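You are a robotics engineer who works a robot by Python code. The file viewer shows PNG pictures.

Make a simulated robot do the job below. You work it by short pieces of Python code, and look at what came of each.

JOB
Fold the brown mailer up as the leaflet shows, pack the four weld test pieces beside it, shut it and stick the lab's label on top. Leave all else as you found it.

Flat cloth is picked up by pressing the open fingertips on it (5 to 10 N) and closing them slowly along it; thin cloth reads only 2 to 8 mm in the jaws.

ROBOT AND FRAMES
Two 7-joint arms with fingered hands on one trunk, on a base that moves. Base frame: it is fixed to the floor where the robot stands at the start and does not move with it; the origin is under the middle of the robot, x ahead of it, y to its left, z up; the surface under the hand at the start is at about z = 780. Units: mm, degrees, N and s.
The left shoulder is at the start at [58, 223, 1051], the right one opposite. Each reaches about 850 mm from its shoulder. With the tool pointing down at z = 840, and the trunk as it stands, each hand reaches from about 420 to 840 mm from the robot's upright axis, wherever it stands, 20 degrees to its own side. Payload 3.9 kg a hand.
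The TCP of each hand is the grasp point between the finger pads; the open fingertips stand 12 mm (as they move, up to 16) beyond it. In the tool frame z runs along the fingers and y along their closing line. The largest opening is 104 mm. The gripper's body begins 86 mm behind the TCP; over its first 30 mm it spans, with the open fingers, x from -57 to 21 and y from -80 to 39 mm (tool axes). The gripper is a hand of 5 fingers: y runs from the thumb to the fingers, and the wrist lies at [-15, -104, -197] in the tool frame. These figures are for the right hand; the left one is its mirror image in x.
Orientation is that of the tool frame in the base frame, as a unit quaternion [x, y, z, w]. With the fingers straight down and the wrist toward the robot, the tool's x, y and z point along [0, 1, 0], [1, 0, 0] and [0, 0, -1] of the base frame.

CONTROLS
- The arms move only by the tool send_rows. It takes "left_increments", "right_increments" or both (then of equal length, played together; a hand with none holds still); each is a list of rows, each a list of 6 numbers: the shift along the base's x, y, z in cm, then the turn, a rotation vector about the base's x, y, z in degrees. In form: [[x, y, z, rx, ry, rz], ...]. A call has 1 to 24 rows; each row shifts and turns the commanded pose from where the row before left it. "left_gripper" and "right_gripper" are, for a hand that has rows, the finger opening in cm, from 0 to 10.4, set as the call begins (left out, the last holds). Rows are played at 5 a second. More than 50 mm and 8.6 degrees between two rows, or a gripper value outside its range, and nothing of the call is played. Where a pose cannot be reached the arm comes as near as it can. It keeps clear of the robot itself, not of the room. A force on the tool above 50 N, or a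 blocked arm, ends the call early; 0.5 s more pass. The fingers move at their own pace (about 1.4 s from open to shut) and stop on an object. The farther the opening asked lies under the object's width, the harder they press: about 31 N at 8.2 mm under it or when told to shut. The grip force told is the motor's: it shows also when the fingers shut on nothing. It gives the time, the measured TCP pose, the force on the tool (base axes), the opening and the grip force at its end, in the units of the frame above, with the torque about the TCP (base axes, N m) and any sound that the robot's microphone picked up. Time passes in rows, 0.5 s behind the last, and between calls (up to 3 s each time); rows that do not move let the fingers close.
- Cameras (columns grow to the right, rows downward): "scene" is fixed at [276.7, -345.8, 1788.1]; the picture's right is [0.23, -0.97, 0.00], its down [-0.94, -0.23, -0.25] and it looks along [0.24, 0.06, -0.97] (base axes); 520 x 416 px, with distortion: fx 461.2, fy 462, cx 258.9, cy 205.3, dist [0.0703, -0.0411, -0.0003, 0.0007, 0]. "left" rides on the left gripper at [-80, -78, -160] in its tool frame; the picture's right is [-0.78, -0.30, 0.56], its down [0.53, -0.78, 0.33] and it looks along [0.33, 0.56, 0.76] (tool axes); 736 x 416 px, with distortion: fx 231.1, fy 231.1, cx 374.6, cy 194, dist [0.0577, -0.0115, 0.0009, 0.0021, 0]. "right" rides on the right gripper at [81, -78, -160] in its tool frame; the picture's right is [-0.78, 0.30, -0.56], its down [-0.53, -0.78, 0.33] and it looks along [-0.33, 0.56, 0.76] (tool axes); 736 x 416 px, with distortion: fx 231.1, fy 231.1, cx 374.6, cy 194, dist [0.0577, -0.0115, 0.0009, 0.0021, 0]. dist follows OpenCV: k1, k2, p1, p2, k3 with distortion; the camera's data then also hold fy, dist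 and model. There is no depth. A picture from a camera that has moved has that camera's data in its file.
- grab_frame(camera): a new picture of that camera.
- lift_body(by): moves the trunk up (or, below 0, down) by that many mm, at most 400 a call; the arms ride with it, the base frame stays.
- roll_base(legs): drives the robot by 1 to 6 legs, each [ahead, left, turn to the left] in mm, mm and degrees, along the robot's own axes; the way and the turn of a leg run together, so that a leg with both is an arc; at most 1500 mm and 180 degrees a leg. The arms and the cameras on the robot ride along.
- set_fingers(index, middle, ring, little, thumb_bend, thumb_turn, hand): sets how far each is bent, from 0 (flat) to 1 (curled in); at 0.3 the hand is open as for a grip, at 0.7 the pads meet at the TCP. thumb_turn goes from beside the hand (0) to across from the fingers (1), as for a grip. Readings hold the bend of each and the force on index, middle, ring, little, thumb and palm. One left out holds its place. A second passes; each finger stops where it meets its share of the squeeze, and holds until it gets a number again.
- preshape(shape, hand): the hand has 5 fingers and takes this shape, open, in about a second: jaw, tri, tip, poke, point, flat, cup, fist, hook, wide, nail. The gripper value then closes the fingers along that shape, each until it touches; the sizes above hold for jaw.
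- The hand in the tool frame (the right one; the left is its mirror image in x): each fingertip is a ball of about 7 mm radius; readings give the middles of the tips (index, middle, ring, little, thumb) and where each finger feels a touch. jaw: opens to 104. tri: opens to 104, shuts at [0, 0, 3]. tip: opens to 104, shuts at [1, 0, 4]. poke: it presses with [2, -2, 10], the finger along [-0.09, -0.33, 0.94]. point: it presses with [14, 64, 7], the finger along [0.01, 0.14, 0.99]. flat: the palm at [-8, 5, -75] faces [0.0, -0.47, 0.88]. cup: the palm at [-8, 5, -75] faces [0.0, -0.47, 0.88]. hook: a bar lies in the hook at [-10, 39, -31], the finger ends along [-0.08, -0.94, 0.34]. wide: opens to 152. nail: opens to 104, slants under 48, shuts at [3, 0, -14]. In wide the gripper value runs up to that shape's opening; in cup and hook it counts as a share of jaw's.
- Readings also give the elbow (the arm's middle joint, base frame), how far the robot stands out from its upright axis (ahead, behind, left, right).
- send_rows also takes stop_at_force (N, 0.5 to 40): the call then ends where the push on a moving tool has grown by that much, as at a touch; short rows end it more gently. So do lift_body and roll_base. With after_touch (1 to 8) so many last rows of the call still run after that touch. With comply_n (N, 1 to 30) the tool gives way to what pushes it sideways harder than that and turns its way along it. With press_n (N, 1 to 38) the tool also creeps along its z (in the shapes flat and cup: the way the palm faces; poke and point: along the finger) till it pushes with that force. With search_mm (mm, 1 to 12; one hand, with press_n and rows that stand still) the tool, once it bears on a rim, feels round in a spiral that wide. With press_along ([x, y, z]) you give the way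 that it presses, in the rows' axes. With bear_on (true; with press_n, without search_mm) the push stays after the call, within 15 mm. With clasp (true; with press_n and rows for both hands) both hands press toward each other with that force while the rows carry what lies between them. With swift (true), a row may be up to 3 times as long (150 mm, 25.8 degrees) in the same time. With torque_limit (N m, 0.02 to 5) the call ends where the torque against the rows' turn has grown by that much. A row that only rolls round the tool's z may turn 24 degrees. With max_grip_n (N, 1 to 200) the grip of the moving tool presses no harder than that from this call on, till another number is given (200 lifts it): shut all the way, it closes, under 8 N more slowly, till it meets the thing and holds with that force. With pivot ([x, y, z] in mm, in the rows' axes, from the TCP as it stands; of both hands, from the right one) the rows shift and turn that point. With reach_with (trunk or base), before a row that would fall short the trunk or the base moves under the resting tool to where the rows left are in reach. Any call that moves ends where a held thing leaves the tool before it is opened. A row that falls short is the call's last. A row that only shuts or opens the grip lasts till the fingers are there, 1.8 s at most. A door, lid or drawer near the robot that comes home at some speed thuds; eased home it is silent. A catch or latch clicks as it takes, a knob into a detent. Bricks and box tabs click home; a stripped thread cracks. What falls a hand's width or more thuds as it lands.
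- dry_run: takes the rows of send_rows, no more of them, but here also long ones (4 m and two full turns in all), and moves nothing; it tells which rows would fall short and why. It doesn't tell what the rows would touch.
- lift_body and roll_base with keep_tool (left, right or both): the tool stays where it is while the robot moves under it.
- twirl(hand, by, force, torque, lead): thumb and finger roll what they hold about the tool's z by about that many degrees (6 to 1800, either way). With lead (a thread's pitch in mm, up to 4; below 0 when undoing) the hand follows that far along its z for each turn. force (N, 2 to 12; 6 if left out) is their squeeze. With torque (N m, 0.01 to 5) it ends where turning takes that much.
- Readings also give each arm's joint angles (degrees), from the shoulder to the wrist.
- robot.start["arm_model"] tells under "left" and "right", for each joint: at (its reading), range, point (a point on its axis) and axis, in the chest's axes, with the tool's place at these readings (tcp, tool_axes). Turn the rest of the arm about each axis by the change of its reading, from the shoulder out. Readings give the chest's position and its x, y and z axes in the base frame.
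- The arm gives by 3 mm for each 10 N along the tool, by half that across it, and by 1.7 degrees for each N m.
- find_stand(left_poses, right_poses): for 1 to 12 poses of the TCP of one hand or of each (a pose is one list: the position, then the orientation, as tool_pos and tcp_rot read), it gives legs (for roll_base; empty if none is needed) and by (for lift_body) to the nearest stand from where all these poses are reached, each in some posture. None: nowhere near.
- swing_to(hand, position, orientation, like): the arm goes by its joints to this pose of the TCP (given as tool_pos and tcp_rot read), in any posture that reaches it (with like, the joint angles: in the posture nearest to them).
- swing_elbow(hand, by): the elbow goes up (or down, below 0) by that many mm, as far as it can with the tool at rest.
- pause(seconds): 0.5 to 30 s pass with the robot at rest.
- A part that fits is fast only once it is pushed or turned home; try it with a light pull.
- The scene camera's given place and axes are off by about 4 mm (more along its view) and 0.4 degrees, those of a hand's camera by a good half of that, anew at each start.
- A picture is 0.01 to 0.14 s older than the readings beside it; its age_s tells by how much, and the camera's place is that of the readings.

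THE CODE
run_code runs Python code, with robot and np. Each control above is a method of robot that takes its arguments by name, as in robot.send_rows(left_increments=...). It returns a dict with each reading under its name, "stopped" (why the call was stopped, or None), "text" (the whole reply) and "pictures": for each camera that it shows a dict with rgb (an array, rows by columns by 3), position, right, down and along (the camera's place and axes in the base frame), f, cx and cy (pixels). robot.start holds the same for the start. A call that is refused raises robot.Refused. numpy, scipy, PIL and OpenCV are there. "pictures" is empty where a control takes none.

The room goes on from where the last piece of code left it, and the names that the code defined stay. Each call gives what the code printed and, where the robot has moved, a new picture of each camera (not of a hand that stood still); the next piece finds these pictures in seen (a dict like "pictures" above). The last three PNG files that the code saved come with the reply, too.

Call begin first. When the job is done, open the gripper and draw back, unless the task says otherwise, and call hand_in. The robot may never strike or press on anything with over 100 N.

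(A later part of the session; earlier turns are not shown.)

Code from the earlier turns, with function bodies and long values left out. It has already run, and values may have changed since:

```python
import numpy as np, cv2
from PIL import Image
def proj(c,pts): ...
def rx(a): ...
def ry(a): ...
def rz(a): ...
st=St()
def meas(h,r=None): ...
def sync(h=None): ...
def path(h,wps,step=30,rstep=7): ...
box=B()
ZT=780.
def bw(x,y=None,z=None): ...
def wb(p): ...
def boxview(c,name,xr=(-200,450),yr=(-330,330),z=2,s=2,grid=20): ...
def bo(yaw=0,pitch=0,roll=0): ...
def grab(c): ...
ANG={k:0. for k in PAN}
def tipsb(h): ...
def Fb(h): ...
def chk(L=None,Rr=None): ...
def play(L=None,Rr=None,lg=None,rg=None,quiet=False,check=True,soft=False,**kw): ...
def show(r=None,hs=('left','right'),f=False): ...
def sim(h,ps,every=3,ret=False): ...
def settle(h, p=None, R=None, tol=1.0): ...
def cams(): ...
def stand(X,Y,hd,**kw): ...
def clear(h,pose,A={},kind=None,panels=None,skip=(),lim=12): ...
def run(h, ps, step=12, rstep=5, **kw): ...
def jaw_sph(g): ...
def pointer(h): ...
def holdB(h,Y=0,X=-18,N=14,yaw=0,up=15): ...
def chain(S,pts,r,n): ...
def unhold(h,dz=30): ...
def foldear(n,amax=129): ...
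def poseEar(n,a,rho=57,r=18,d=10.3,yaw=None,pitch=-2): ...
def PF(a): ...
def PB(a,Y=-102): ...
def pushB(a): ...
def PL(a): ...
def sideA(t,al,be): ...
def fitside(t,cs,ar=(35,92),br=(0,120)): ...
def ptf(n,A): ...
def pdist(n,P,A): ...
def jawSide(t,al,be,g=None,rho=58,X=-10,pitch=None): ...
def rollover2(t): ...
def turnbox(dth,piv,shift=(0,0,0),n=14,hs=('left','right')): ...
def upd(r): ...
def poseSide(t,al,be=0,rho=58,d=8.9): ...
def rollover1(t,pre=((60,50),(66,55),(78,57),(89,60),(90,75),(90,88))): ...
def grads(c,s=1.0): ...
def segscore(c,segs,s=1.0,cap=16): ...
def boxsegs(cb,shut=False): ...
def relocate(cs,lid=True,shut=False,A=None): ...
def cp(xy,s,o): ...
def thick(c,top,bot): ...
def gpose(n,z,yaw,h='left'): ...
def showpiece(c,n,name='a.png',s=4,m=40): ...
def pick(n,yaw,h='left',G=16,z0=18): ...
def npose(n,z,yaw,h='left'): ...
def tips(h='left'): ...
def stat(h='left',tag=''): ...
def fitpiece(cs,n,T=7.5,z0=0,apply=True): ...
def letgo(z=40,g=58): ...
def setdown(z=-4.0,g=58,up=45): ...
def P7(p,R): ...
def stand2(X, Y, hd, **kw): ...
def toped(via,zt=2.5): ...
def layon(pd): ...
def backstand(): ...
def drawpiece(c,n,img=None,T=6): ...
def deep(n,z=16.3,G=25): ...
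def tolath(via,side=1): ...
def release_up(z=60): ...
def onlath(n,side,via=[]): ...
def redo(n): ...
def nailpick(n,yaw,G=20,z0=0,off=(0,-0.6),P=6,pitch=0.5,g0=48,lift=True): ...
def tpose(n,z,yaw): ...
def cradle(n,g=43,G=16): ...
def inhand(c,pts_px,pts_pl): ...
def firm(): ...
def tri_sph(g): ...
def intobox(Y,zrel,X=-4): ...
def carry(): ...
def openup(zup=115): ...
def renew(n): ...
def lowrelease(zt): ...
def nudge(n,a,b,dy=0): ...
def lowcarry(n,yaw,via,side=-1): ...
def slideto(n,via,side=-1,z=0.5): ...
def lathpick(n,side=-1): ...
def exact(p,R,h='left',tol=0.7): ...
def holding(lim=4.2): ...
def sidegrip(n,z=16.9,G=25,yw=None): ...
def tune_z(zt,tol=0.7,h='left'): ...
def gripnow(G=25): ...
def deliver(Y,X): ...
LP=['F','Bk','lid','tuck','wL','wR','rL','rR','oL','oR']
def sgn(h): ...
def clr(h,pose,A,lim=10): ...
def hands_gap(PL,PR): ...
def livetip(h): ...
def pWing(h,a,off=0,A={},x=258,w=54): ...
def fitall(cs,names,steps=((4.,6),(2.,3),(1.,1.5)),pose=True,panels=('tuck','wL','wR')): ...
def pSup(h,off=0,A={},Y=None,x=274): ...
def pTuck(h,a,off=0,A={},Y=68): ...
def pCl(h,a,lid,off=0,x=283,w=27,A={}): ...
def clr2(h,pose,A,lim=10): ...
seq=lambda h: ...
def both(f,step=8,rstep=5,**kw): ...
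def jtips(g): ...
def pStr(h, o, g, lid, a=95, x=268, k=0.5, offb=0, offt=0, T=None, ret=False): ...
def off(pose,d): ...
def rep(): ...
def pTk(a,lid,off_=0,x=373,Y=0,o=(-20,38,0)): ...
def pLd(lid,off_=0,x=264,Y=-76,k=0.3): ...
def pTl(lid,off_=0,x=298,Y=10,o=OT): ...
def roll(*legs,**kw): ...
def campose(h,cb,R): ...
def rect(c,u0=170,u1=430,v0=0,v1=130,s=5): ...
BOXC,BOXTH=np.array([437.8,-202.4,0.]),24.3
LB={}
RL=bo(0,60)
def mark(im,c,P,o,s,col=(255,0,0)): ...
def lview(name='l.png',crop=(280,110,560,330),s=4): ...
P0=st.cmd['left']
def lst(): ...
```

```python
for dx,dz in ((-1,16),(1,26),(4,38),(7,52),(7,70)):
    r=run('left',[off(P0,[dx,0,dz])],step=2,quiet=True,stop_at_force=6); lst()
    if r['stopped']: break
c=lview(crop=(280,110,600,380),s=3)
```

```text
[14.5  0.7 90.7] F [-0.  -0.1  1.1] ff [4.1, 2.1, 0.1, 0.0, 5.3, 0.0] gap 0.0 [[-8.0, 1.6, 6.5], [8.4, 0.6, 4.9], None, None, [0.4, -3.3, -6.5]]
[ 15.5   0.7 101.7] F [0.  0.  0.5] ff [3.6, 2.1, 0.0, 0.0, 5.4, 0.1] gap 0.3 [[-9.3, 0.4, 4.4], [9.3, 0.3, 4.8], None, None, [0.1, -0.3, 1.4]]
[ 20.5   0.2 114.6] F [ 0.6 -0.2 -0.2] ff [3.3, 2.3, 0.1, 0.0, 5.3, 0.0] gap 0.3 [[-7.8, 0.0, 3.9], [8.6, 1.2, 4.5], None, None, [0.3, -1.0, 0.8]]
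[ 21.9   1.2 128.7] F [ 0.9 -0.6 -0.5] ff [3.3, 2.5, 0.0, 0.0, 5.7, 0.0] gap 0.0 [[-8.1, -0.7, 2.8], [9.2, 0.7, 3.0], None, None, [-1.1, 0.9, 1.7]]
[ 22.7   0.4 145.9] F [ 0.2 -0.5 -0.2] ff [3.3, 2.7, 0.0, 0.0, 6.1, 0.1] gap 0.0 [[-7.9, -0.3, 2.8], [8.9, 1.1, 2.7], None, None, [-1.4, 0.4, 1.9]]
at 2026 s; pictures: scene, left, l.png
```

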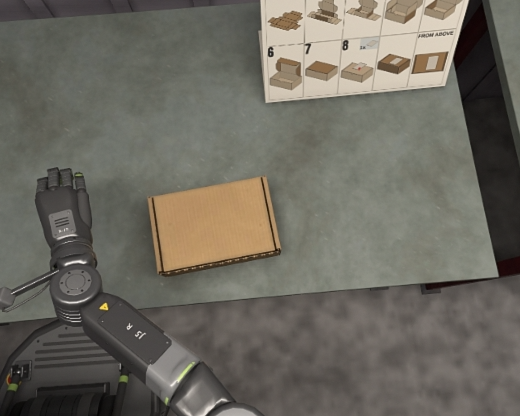

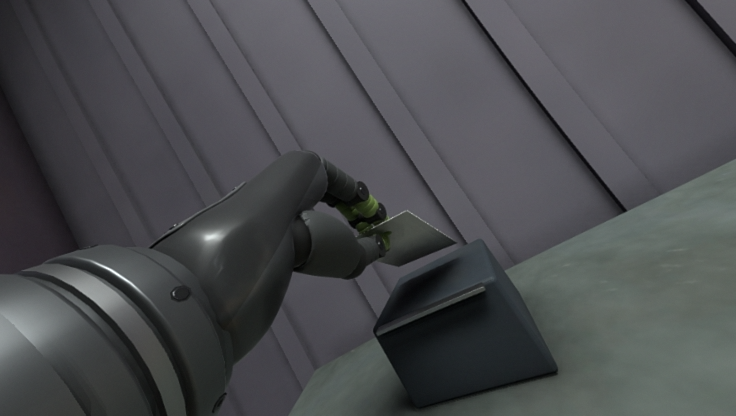

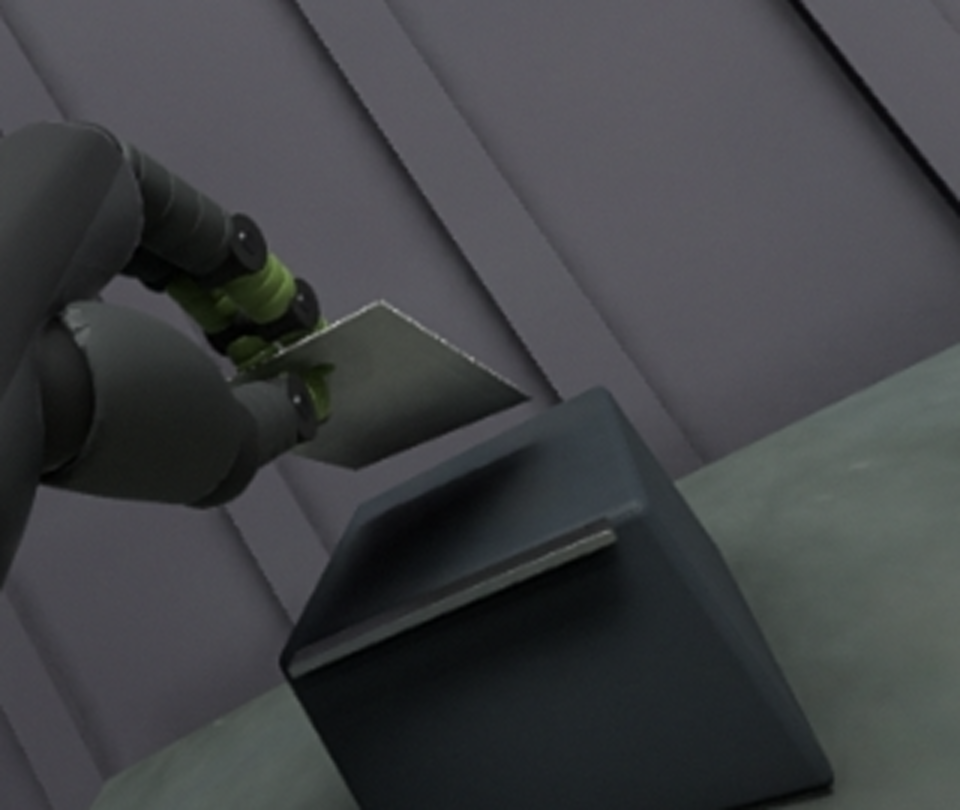

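```python
run('left',[(bw([0,0,175]),RL),(bw([-130,-60,215]),bo(7,60))],step=12,quiet=True); lst(); show()
c=grab('left'); print([np.round(proj(c,LB[k])[0]) for k in ('dBotNL','dBotNR')])
box.c,box.th=BOXC.copy(),BOXTH
print(wb(np.r_[st.r['robot x, y, heading'][:2],ZT]),st.r['stands out'])
stand(-590,100,st.r['robot x, y, heading'][2]-box.th); lst()
```

```text
[-130.6  -60.8  212. ] F [-0.8 -0.4  1.2] ff [3.2, 2.9, 0.0, 0.0, 6.1, 0.0] gap 0.0 [[-8.6, -0.3, 2.7], [8.8, 1.4, 3.4], None, None, [0.2, 0.3, 3.1]]
left B [-130.6  -60.8  212. ] Fb [-0.8 -0.4  1.2] gap 0.0 ff [3.2, 2.9, 0.0, 0.0, 6.1, 0.0] J [22, 14, -23, 108, -35, -37, 48]
   touchB [[-127.3, -69.1, 210.4], [-128.0, -51.6, 211.4], None, None, [-127.8, -60.3, 210.7]]
right B [-259.2 -474.   209. ] Fb [ 1.1 -0.1  0. ] gap 79.5 ff [0.0, 0.1, 0.0, 0.0, 0.0, 0.0] J [36, 86, -48, 138, 16, -35, 79]
[array([436., 348.]), array([510., 330.])]
[-325.88505269  549.16017011    0.        ] [624.0, 377.0, 361.0, 619.0]
left B [ 34.4 162.3 213.2] Fb [ 0.3 -0.1 -0.8] gap 0.6 ff [3.5, 3.0, 0.0, 0.1, 6.7, 0.0] J [22, 14, -23, 108, -35, -37, 48]
   touchB [[36.4, 153.4, 211.9], [37.6, 171.0, 213.1], None, None, [36.7, 162.6, 211.9]]
right B [-189.2 -208.6  208. ] Fb [-0.2 -0.1 -0.3] gap 79.5 ff [0.0, 0.1, 0.0, 0.0, 0.0, 0.0] J [36, 86, -48, 138, 16, -35, 79]
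[-131.1, -360.8, 17.3]
[ 34.4 162.3 213.2] F [ 0.3 -0.1 -0.8] ff [3.5, 3.0, 0.0, 0.1, 6.7, 0.0] gap 0.6 [[-8.6, 0.4, 3.2], [9.0, 1.0, 1.9], None, None, [0.6, 0.0, 2.6]]
at 2034 s; pictures: scene, right, left
```

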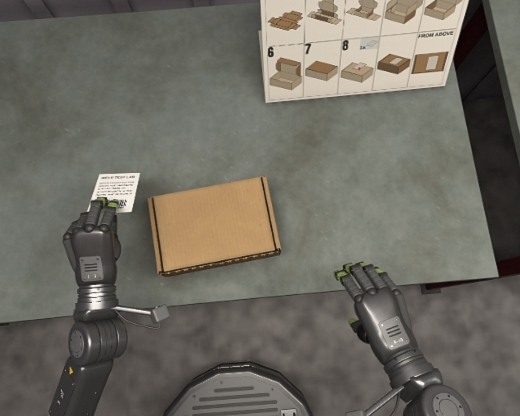

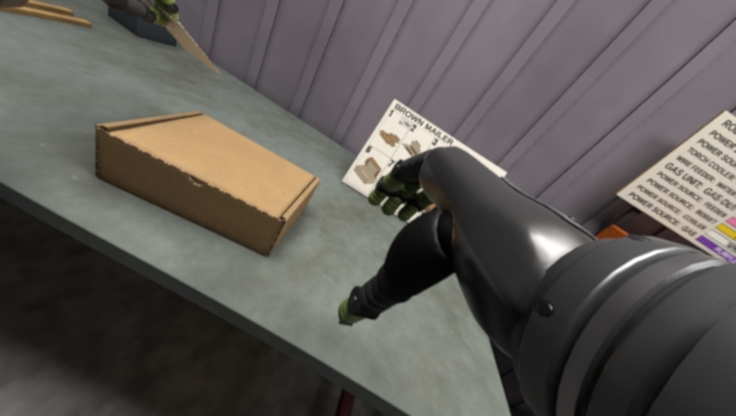

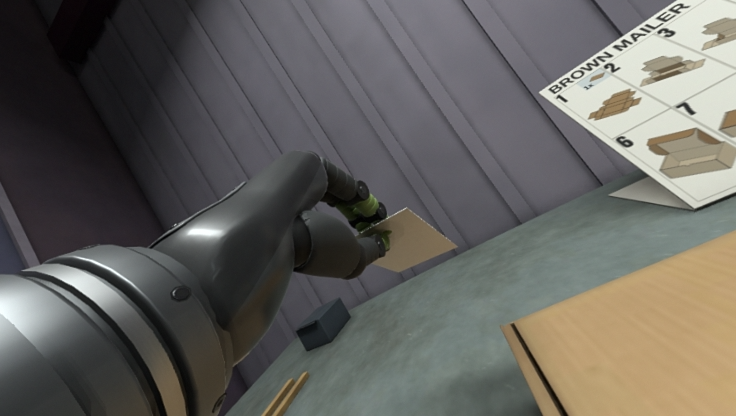

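```python
stand2(-585,-180,15); lst()
print(wb(np.r_[st.r['robot x, y, heading'][:2],ZT]))
PL=[(bw([-40,-20,170]),bo(0,66)),(bw([-42,-20,108]),bo(0,66))]
sim('left',path('left',PL,25,7),every=3)
PR=[(bw([30,-210,170]),bo(60,35)),(bw([48,-20,92]),bo(65,30))]
sim('right',path('right',PR,25,7),every=4)
```

```text
left B [-37.6 120.1 211.8] Fb [ 0.4 -0.4  0.6] gap 0.1 ff [3.4, 2.8, 0.0, 0.0, 6.2, 0.0] J [22, 14, -23, 108, -35, -37, 48]
   touchB [[-33.2, 112.5, 209.8], [-37.0, 130.1, 211.7], None, None, [-34.7, 120.5, 210.9]]
right B [-103.5 -308.5  209. ] Fb [ 0.3  0.5 -0.1] gap 79.5 ff [0.0, 0.1, 0.0, 0.0, 0.0, 0.0] J [36, 86, -48, 138, 16, -35, 79]
[-17.8, -608.6, 39.3]
[-37.6 120.1 211.8] F [ 0.4 -0.4  0.6] ff [3.4, 2.8, 0.0, 0.0, 6.2, 0.0] gap 0.1 [[-8.5, -0.6, 2.9], [9.4, 1.6, 2.9], None, None, [-0.4, 0.7, 2.9]]
[-582.3924653  -182.72606919    0.        ]
  l 0 [ 20  12 -24 108 -38 -34  49] err 0.0 0.0 elb [-527.  127.   86.] wr [-259.   61.  211.]
  l 3 [ 16   6 -26 105 -47 -23  53] err 0.0 0.0 elb [-540.   89.   74.] wr [-263.   21.  177.]
  l 6 [ 10  -4 -21  99 -60  -7  58] err 0.0 0.0 elb [-557.   27.   66.] wr [-263.   -5.  134.]
  l 8 [  5 -16  -8  92 -68  10  54] err 0.0 0.0 elb [-565.  -41.   75.] wr [-265.   -5.   93.]
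  r 0 [ 38  82 -49 133  22 -30  69] err 0.0 0.0 elb [-374. -690.  345.] wr [-225. -428.  315.]
  r 4 [ 64  67 -75 108  63 -12  17] err 0.0 0.0 elb [-300. -641.  325.] wr [-115. -405.  285.]
  r 8 [ 69  51 -80  89 111 -14 -37] err 0.0 0.0 elb [-244. -574.  306.] wr [ -48. -347.  258.]
  r 12 [ 72  37 -86  78 107 -12 -32] err 0.0 0.0 elb [-208. -499.  296.] wr [ -31. -262.  231.]
  r 15 [ 70  25 -84  65 108 -14 -37] err 0.0 0.0 elb [-198. -432.  276.] wr [ -18. -198.  211.]
at 2038 s; pictures: scene, right, left
```

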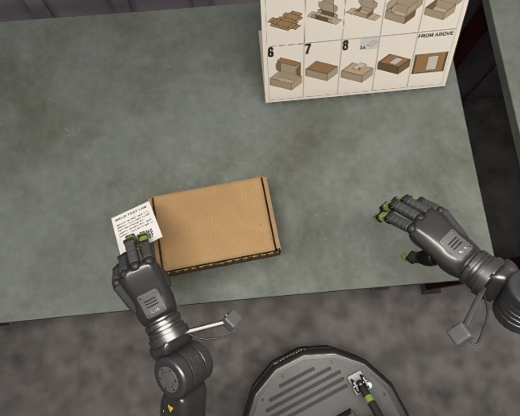

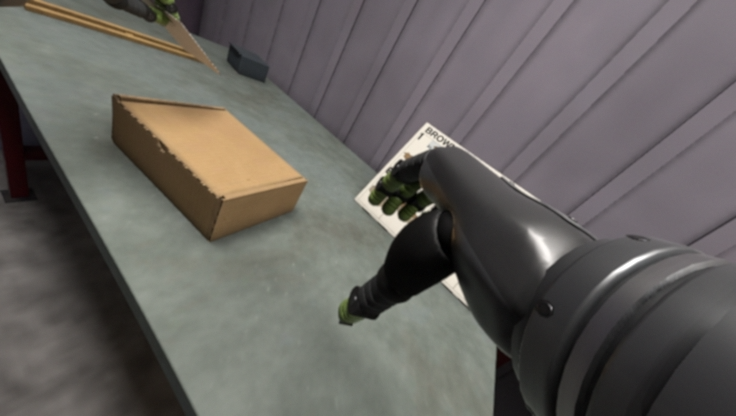

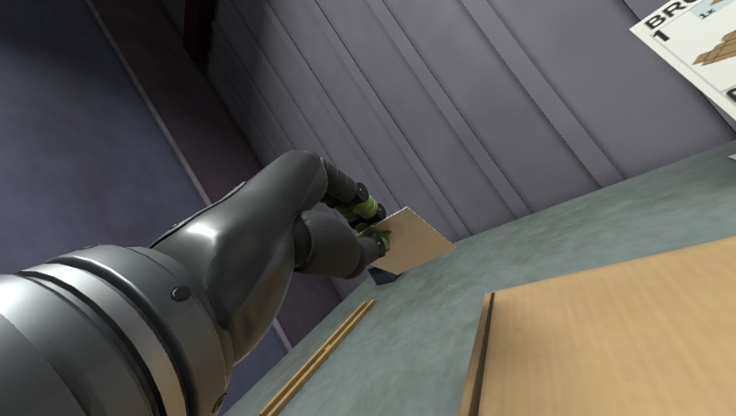

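```python
stand(-585,-240,15)
upd(robot.preshape(shape='poke',hand='right'))
both(lambda h:[(bw([-45,-20,185]),bo(0,66))] if h=='left' else [(bw([40,-200,150]),bo(60,35))],step=20,rstep=6)
show(); lst(); print(np.round(wb(st.r['left_elbow'])),st.r['right_fingertips'])
cs=cams()
def crops(cs,P,name='o.png',half=(45,70,70),s=(9,6,6)):
    ims=[]
    for c,hf,k in zip(cs,half,s):
        u=proj(c,P)[0]; H,W=c['rgb'].shape[:2]; x0=int(np.clip(u[0]-hf,0,W-2*hf)); y0=int(np.clip(u[1]-hf,0,H-2*hf)); c['o']=(x0,y0); c['s']=k
        ims.append(cv2.resize(c['rgb'][y0:y0+2*hf,x0:x0+2*hf],None,fx=k,fy=k,interpolation=cv2.INTER_CUBIC))
    for i,m in enumerate(ims): Image.fromarray(m).save('v%d.png'%i)
    return ims
_=crops(cs,bw(-10,-20,160))
```

```text
left B [-38.4  60.2 213. ] Fb [-0.3 -0.6 -0.4] gap 0.1 ff [3.4, 2.8, 0.0, 0.0, 6.2, 0.1] J [22, 14, -23, 108, -35, -37, 48]
   touchB [[-33.4, 53.4, 211.0], [-38.0, 69.8, 211.8], None, None, [-36.0, 60.7, 211.3]]
right B [-104.7 -367.4  209. ] Fb [ 0.3 -0.3  0.4] gap 79.5 ff [0.0, 0.1, 0.1, 0.0, 0.0, 0.1] J [36, 86, -48, 138, 16, -35, 79]
[6.1, -664.1, 39.3]
left B [-43.6 -18.1 184.7] Fb [0.7 0.4 0.2] gap 0.1 ff [3.2, 2.6, 0.0, 0.1, 5.8, 0.1] J [15, 11, -24, 105, -40, -15, 53]
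   touchB [[-40.9, -26.3, 183.3], [-41.5, -9.1, 184.4], None, None, [-40.7, -18.2, 182.6]]
right B [  38.3 -198.3  149.4] Fb [-0.4 -0.2  0.1] gap 0.0 ff [0.1, 0.0, 0.0, 0.0, 0.1, 0.0] J [90, 46, -111, 88, 71, 5, 17]
[-43.6 -18.1 184.7] F [0.7 0.4 0.2] ff [3.2, 2.6, 0.0, 0.1, 5.8, 0.1] gap 0.1 [[-8.2, -0.2, 3.0], [9.0, 0.6, 2.0], None, None, [-0.1, -0.7, 3.5]]
[-549.   57.   77.] [[2.7, 1.6, 3.3], [-9.6, -4.4, -47.4], [-24.8, -6.9, -54.3], [-37.0, -7.9, -62.2], [6.3, -2.7, -41.7]]
at 2045 s; pictures: scene, right, left, v0.png, v1.png, v2.png
```

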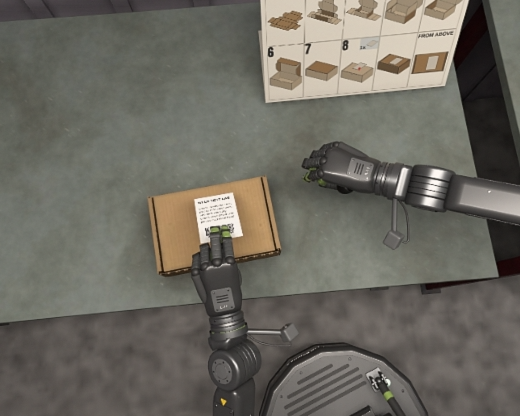

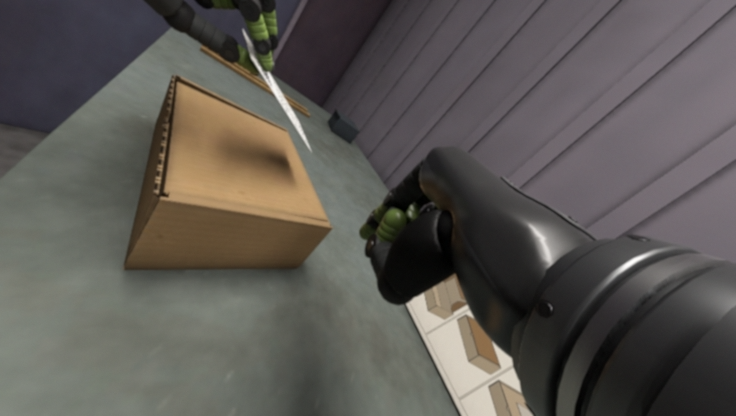

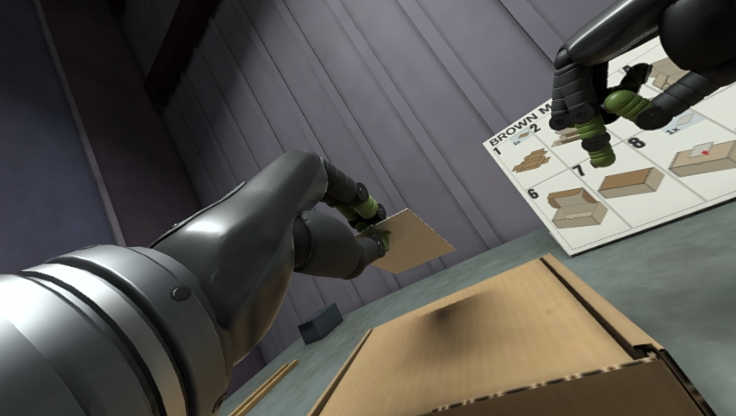

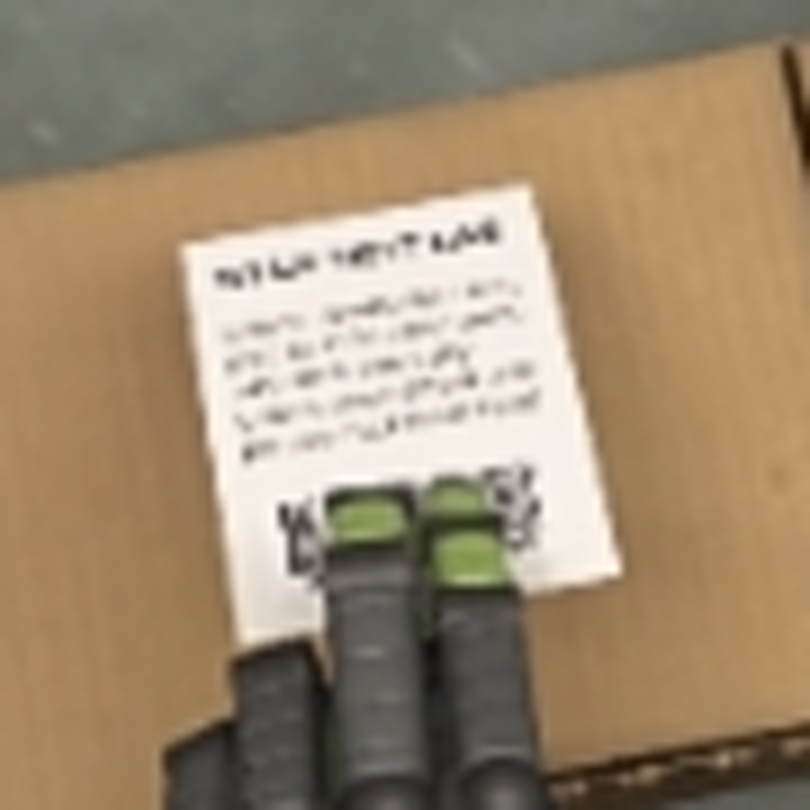

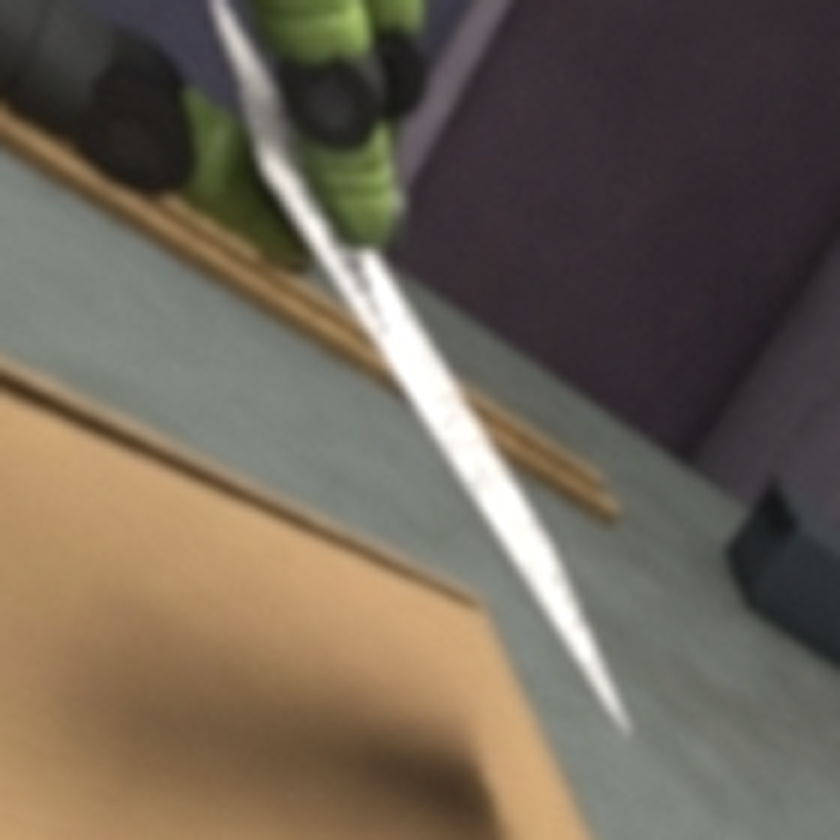

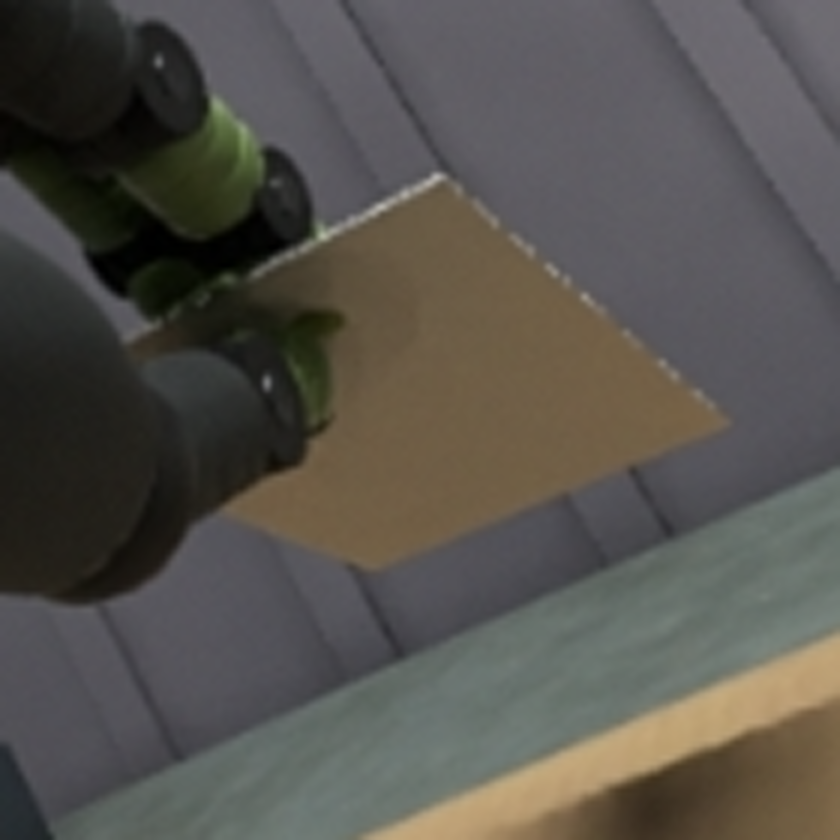

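```python
from scipy.optimize import least_squares
LW,LL=76.5,114.
CORN={'nL':(-LL/2,LW/2),'nR':(-LL/2,-LW/2),'fL':(LL/2,LW/2),'fR':(LL/2,-LW/2)}
def labR(x): return rz(x[3])@ry(x[4])@rx(x[5])
def labpts(x,keys=('nL','nR','fR','fL')): return np.array([np.array(x[:3])+labR(x)@np.r_[CORN[k],0] for k in keys])
def fitlab(ob,x0=(-10,-20,160,0,30,0)):
    def f(x): return np.concatenate([(proj(c,bw(labpts(x,[k])[0]))[0]-cp(u,c['s'],c['o']))*w for c,k,u,w in ob])
    r=least_squares(f,x0); print('label',np.round(r.x,1),'res',np.round(r.fun,1)); print(np.round(labpts(r.x),1)); return r.x
ob=[(cs[0],'fL',(180,243),2),(cs[0],'fR',(528,183),2),(cs[0],'nR',(623,573),2),(cs[1],'fR',(633,738),1),(cs[1],'nR',(258,170),0.5),(cs[2],'nR',(443,173),1),(cs[2],'fR',(733,424),1),(cs[2],'fL',(372,570),1)]
xl=fitlab(ob)
p,R=meas('left'); print('pinch in label frame',np.round(labR(xl).T@(wb(p+R@[0,0.3,3])-xl[:3]),1))
im=boxview(cs[0],'b.png',xr=(-110,110),yr=(-150,150),z=82,s=4,grid=20)
```

```text
label [ -7.8 -15.7 163.2   2.7  29.8   4.5] res [-0.2  0.4  0.  -0.1 -0.6 -0.  -1.   0.8  0.   0.4  0.3 -0.1 -0.2 -1.
  0.  -0.3]
[[-57.5  20.1 194.1]
 [-56.9 -56.2 188.9]
 [ 42.  -51.5 132.3]
 [ 41.3  24.8 137.5]]
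pinch in label frame [-38.9  -0.7   1.5]
at 2045 s; pictures: b.png
```

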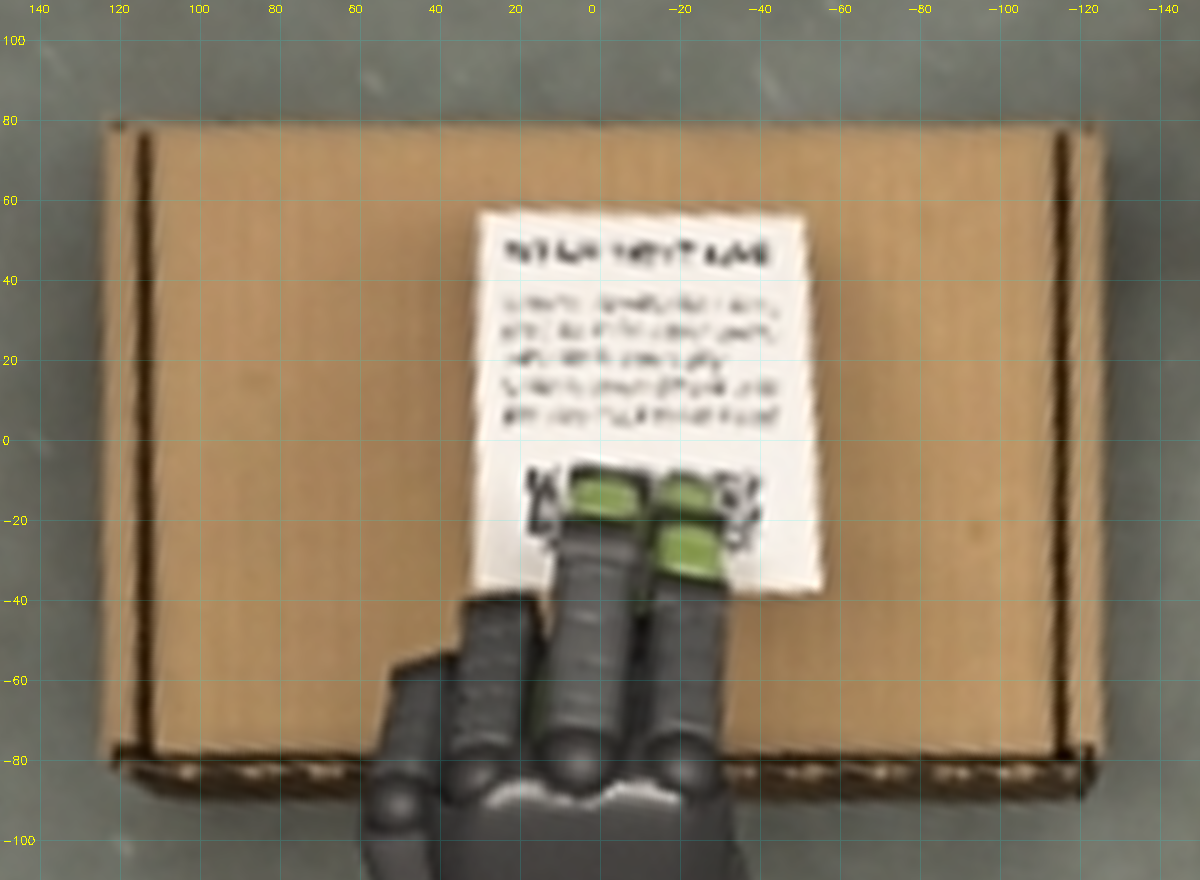

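```python
def lab_to(xl,tilt,far):
    # hand pose that puts the label (now at xl) with this tilt, squared, the middle of its far edge at far (box frame)
    p,R=meas('left'); B=rz(box.th); Rn=ry(tilt); D=Rn@labR(xl).T
    fe=np.array(xl[:3])+labR(xl)@[LL/2,0,0]
    return (bw(np.array(far)+D@(wb(p)-fe)), B@D@B.T@R)
FAR=np.array([55.5,-21,83.6])
P1=lab_to(xl,27,FAR+[0,0,7])
print(np.round(wb(P1[0]),1),np.round(rz(-box.th)@P1[1],2))
Pend=off(P1,[-9,0,-31]); print(chk(L=path('left',[P1,Pend],10,4)), clear('left',Pend,{**ANG,'lid':92.6},jaw_sph(0),LP,lim=15))
sync('left'); run('left',[off(P1,[0,0,12]),P1],step=5,rstep=2,quiet=True); lst(); print(np.round(wb(st.r['left_elbow'])))
cs=cams(); _=crops(cs,bw(5,-20,115))
```

```text
[-32.2 -21.6 136.2] [[ 0.01  0.36  0.93]
 [ 1.    0.06 -0.04]
 [-0.07  0.93 -0.36]]
True {'thm-F': 7, 'th-F': 4, 'th-lid': 6, 'th-tuck': 7}
[-33.1 -23.2 137.6] F [-0.9  0.7  0.2] ff [3.7, 2.8, 0.0, 0.0, 6.5, 0.0] gap 0.1 [[-8.7, -0.3, 4.1], [9.1, 1.8, 2.8], None, None, [-1.5, 0.4, 3.1]]
[-557.  -25.   67.]
at 2047 s; pictures: scene, left, v0.png, v1.png, v2.png
```

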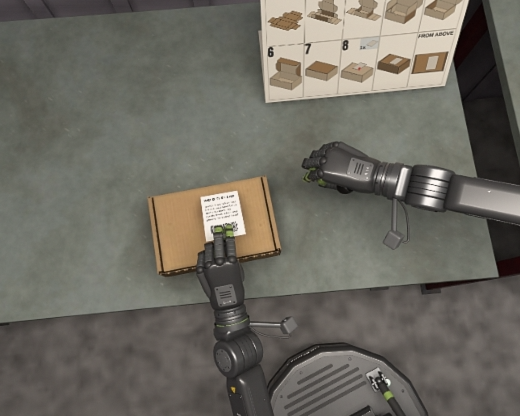

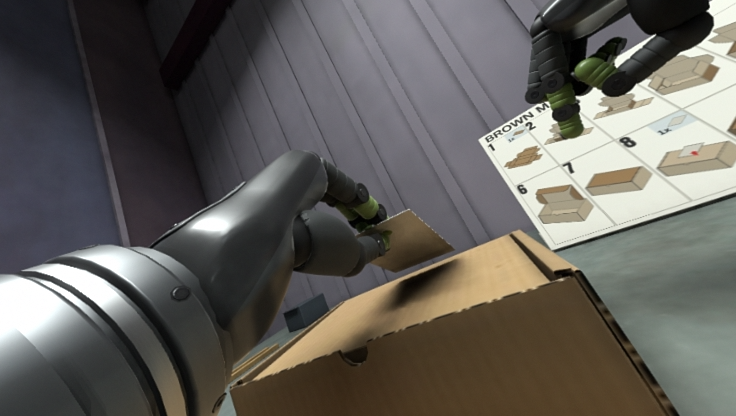

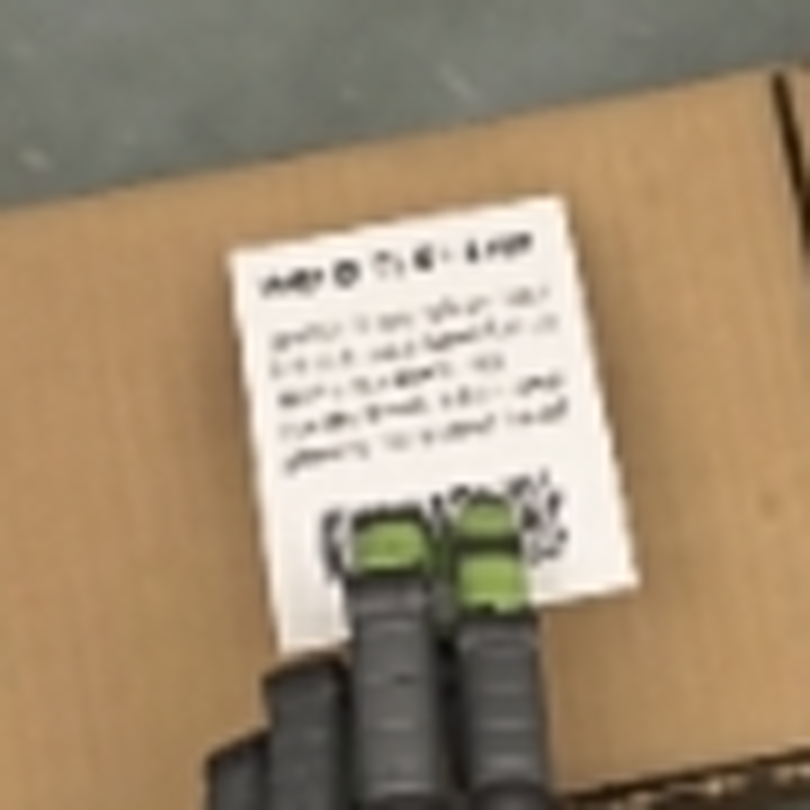

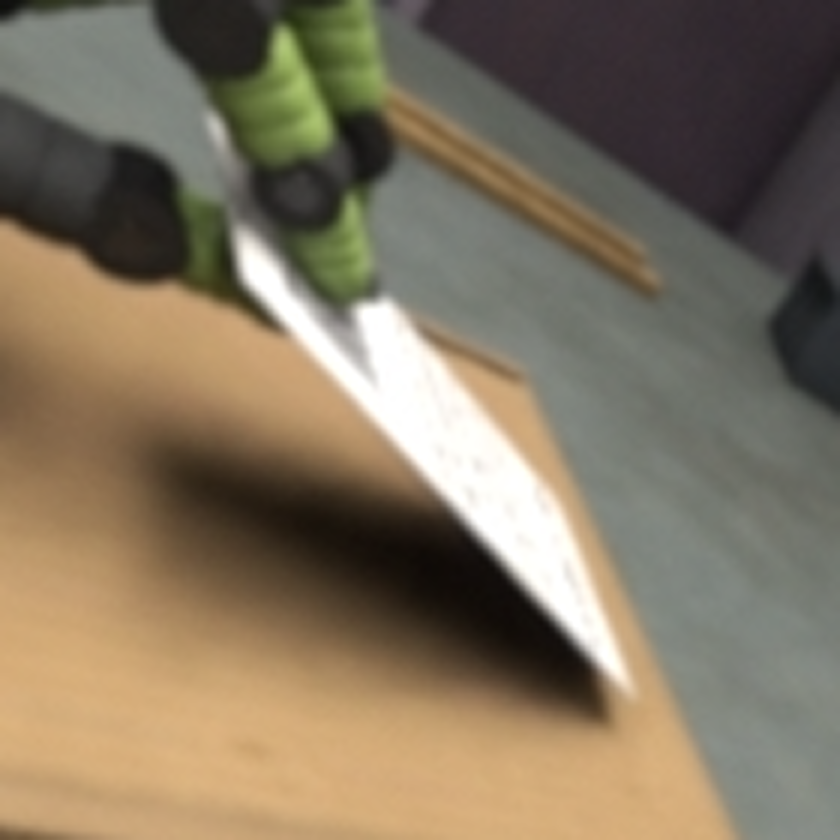

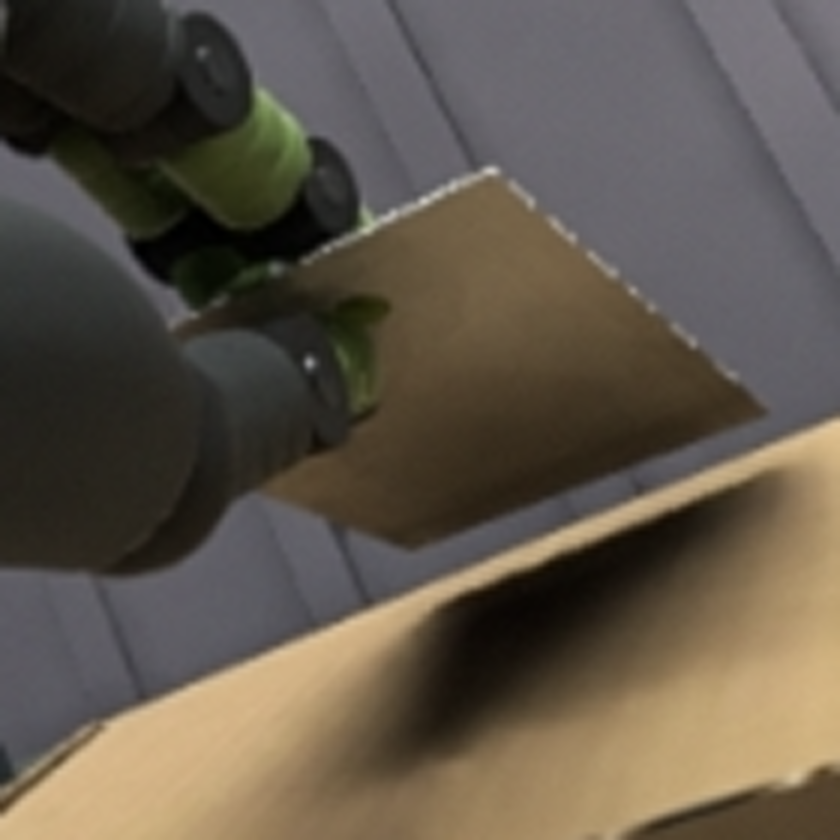

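```python
ob=[(cs[0],'fL',(226,253),2),(cs[0],'fR',(561,195),2),(cs[0],'nR',(640,584),2),(cs[1],'fR',(637,700),1),(cs[1],'fL',(552,495),0.6),(cs[1],'nR',(238,276),0.6),(cs[2],'nR',(497,169),1),(cs[2],'fR',(769,410),1),(cs[2],'fL',(410,550),1)]
xl=fitlab(ob,(5,-20,115,0,27,0))
im=boxview(cs[0],'b.png',xr=(-110,110),yr=(-150,150),z=83,s=4,grid=20)
```

```text
label [  4.8 -23.6 117.7   0.9  26.3   1.7] res [ 0.7 -0.1 -0.  -0.7  0.4  0.1 -0.7  0.9  0.   1.2 -0.2  1.1 -0.8 -0.2
 -0.6 -0.2 -1.2 -0.1]
[[-46.4  13.8 143.9]
 [-46.2 -62.7 141.9]
 [ 56.  -61.   91.4]
 [ 55.8  15.5  93.4]]
at 2047 s; pictures: b.png
```

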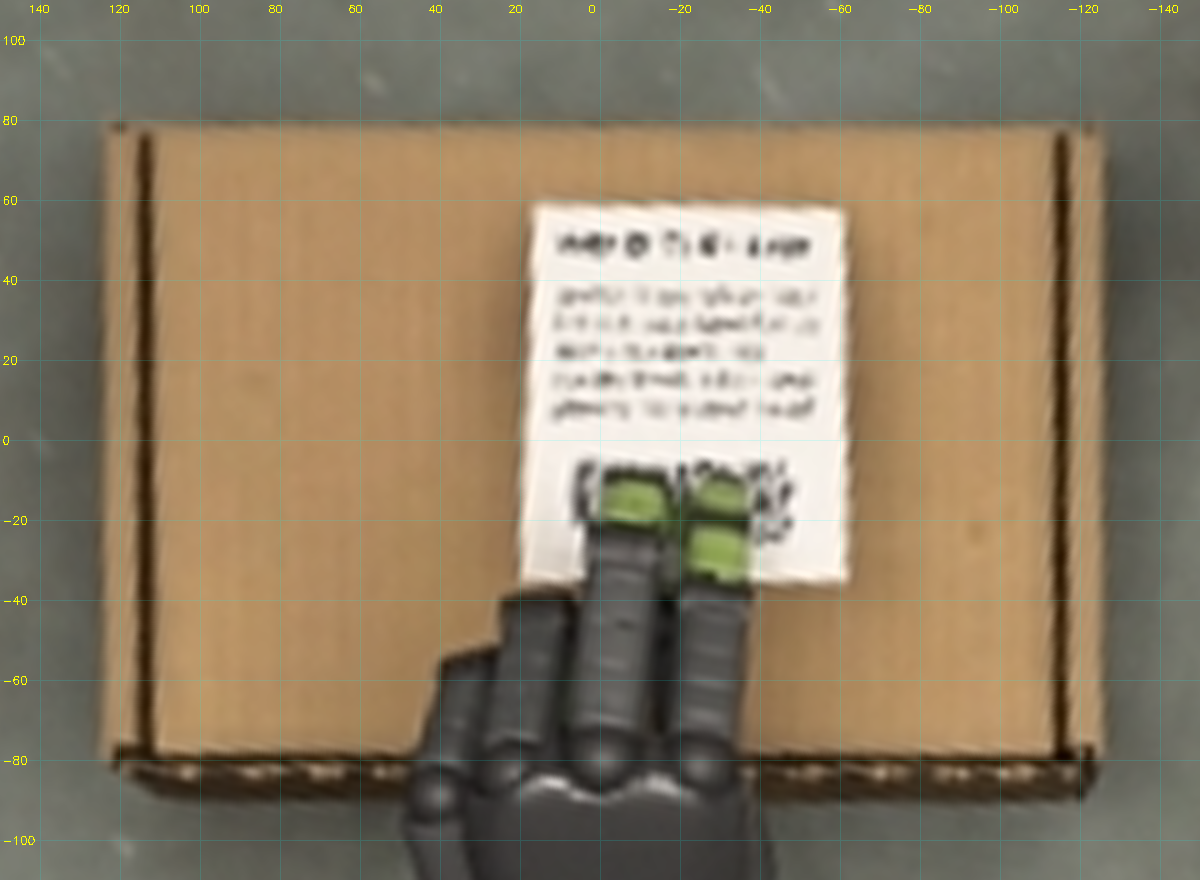

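```python
sync('left'); Pc=st.cmd['left']
Rq=rz(-0.5)@Pc[1]
base=off((Pc[0],Rq),[-0.3,3.0,-8.8])
def arc(t,t0=26.3,r=96): return off(base,[-r*(np.cos(np.radians(t))-np.cos(np.radians(t0))),0,r*(np.sin(np.radians(t))-np.sin(np.radians(t0)))])
run('left',[off(base,[0,0,6]),base],step=1.5,quiet=True); lst()
run('left',[arc(23),arc(20)],step=1.5,quiet=True,stop_at_force=3); lst()
cs=cams(); _=crops(cs,bw(5,-20,105))
im=boxview(cs[0],'v0.png',xr=(-110,110),yr=(-150,150),z=83,s=4,grid=20)
```

```text
[-32.7 -18.2 128.1] F [-0.4 -0.   0. ] ff [3.7, 2.7, 0.0, 0.0, 6.3, 0.1] gap 0.1 [[-8.5, 0.2, 3.2], [9.8, 1.7, 3.6], None, None, [-1.4, 0.5, 2.9]]
[-38.4 -18.3 117.8] F [ 0.5 -0.1  1.2] ff [4.0, 2.2, 0.1, 0.0, 6.2, 0.0] gap 0.2 [[-8.1, 0.3, 3.9], [8.6, 1.7, 3.2], None, None, [-1.0, -0.1, 1.4]]
at 2051 s; pictures: scene, left, v1.png, v2.png, v0.png
```

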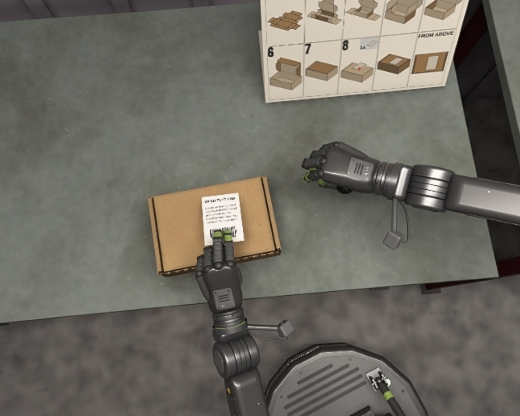

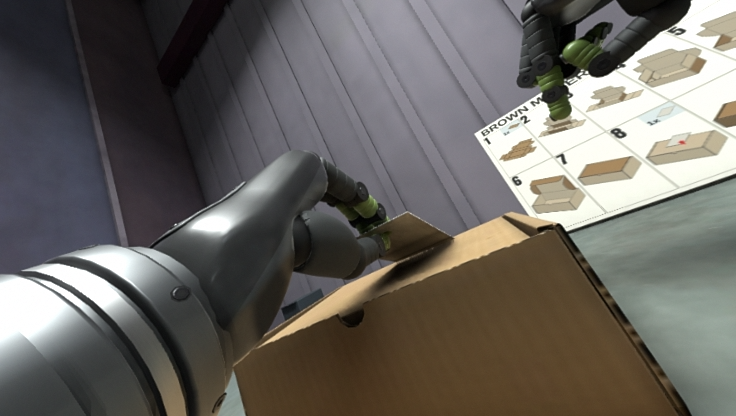

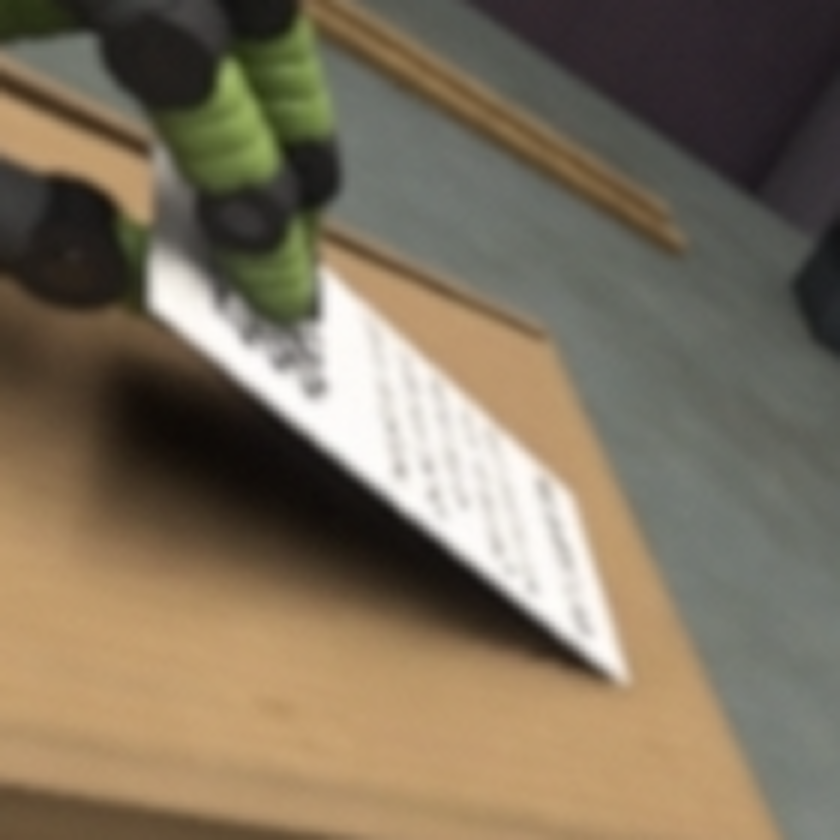

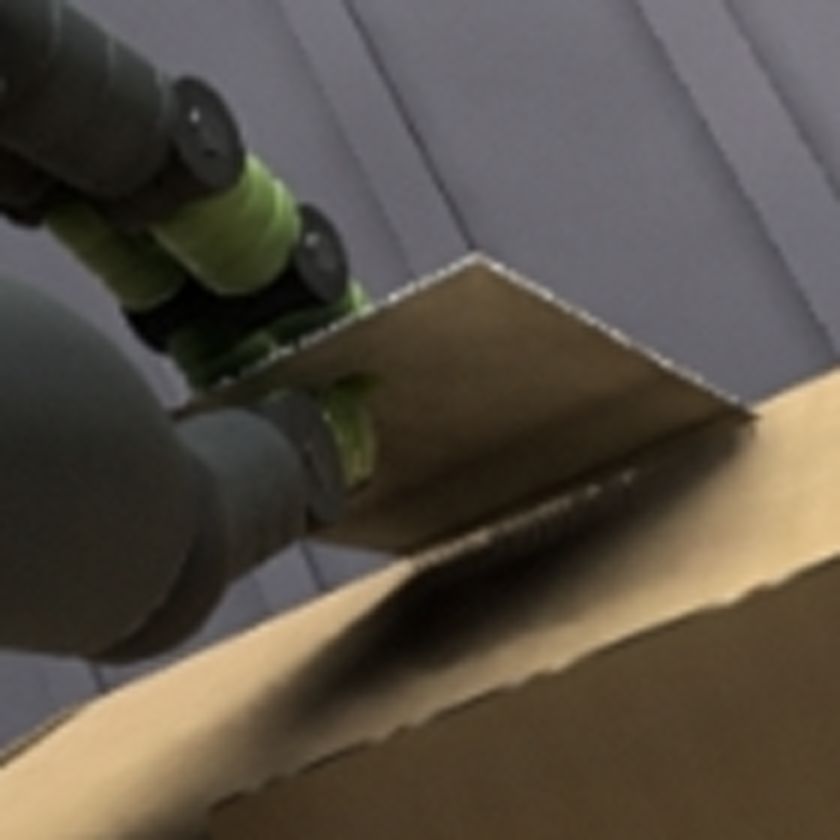

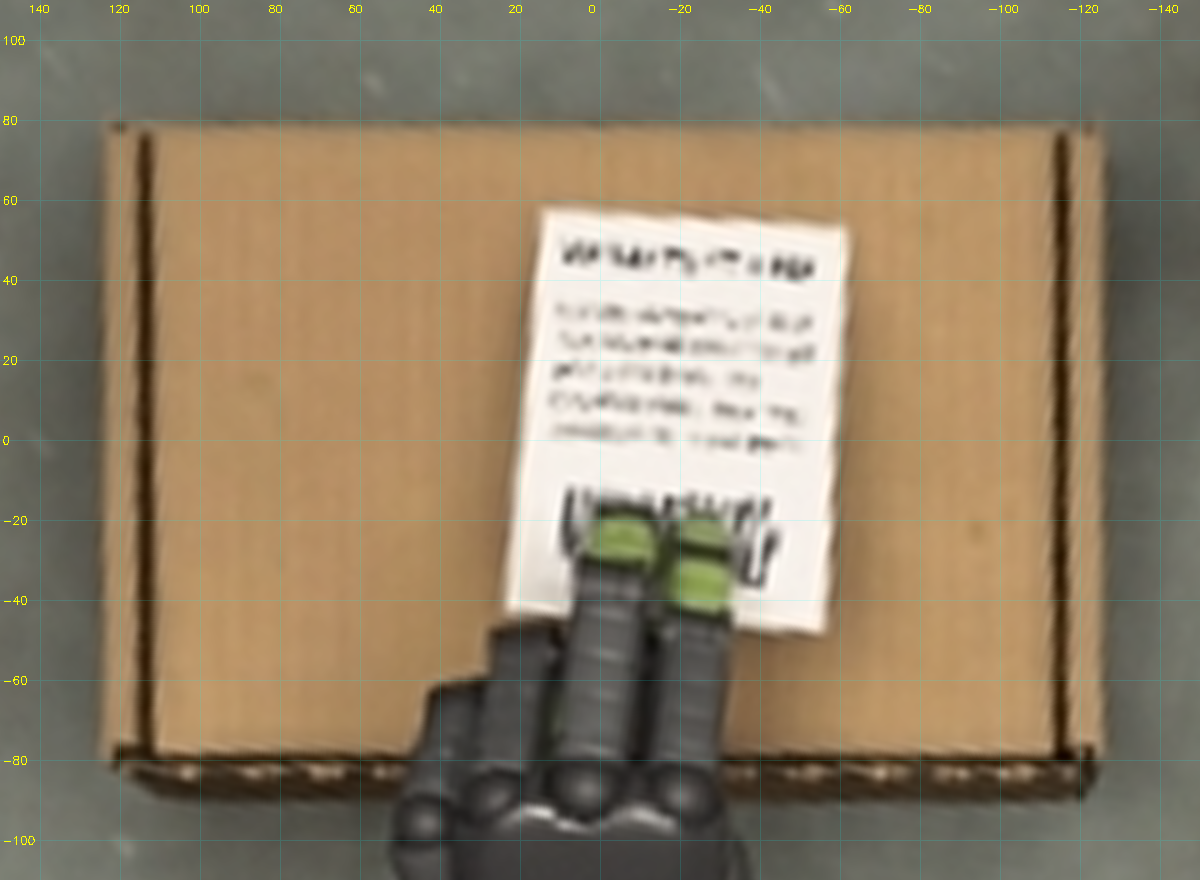

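```python
base=(base[0]+rz(box.th)@[0.5,-3.0,0],rz(2.0)@base[1])
run('left',[arc(20),arc(16)],step=1.2,rstep=0.7,quiet=True,stop_at_force=3); lst()
cs=cams(); _=crops(cs,bw(5,-20,100))
im=boxview(cs[0],'v0.png',xr=(-110,110),yr=(-150,150),z=83,s=4,grid=20)
```

```text
[-39.1 -21.5 111.1] F [-0.2  0.5 -0.1] ff [4.1, 2.5, 0.1, 0.1, 6.4, 0.0] gap 0.4 [[-7.7, 0.4, 4.1], [10.6, 0.9, 3.3], None, None, [-1.1, -0.2, 1.6]]
at 2053 s; pictures: scene, left, v1.png, v2.png, v0.png
```

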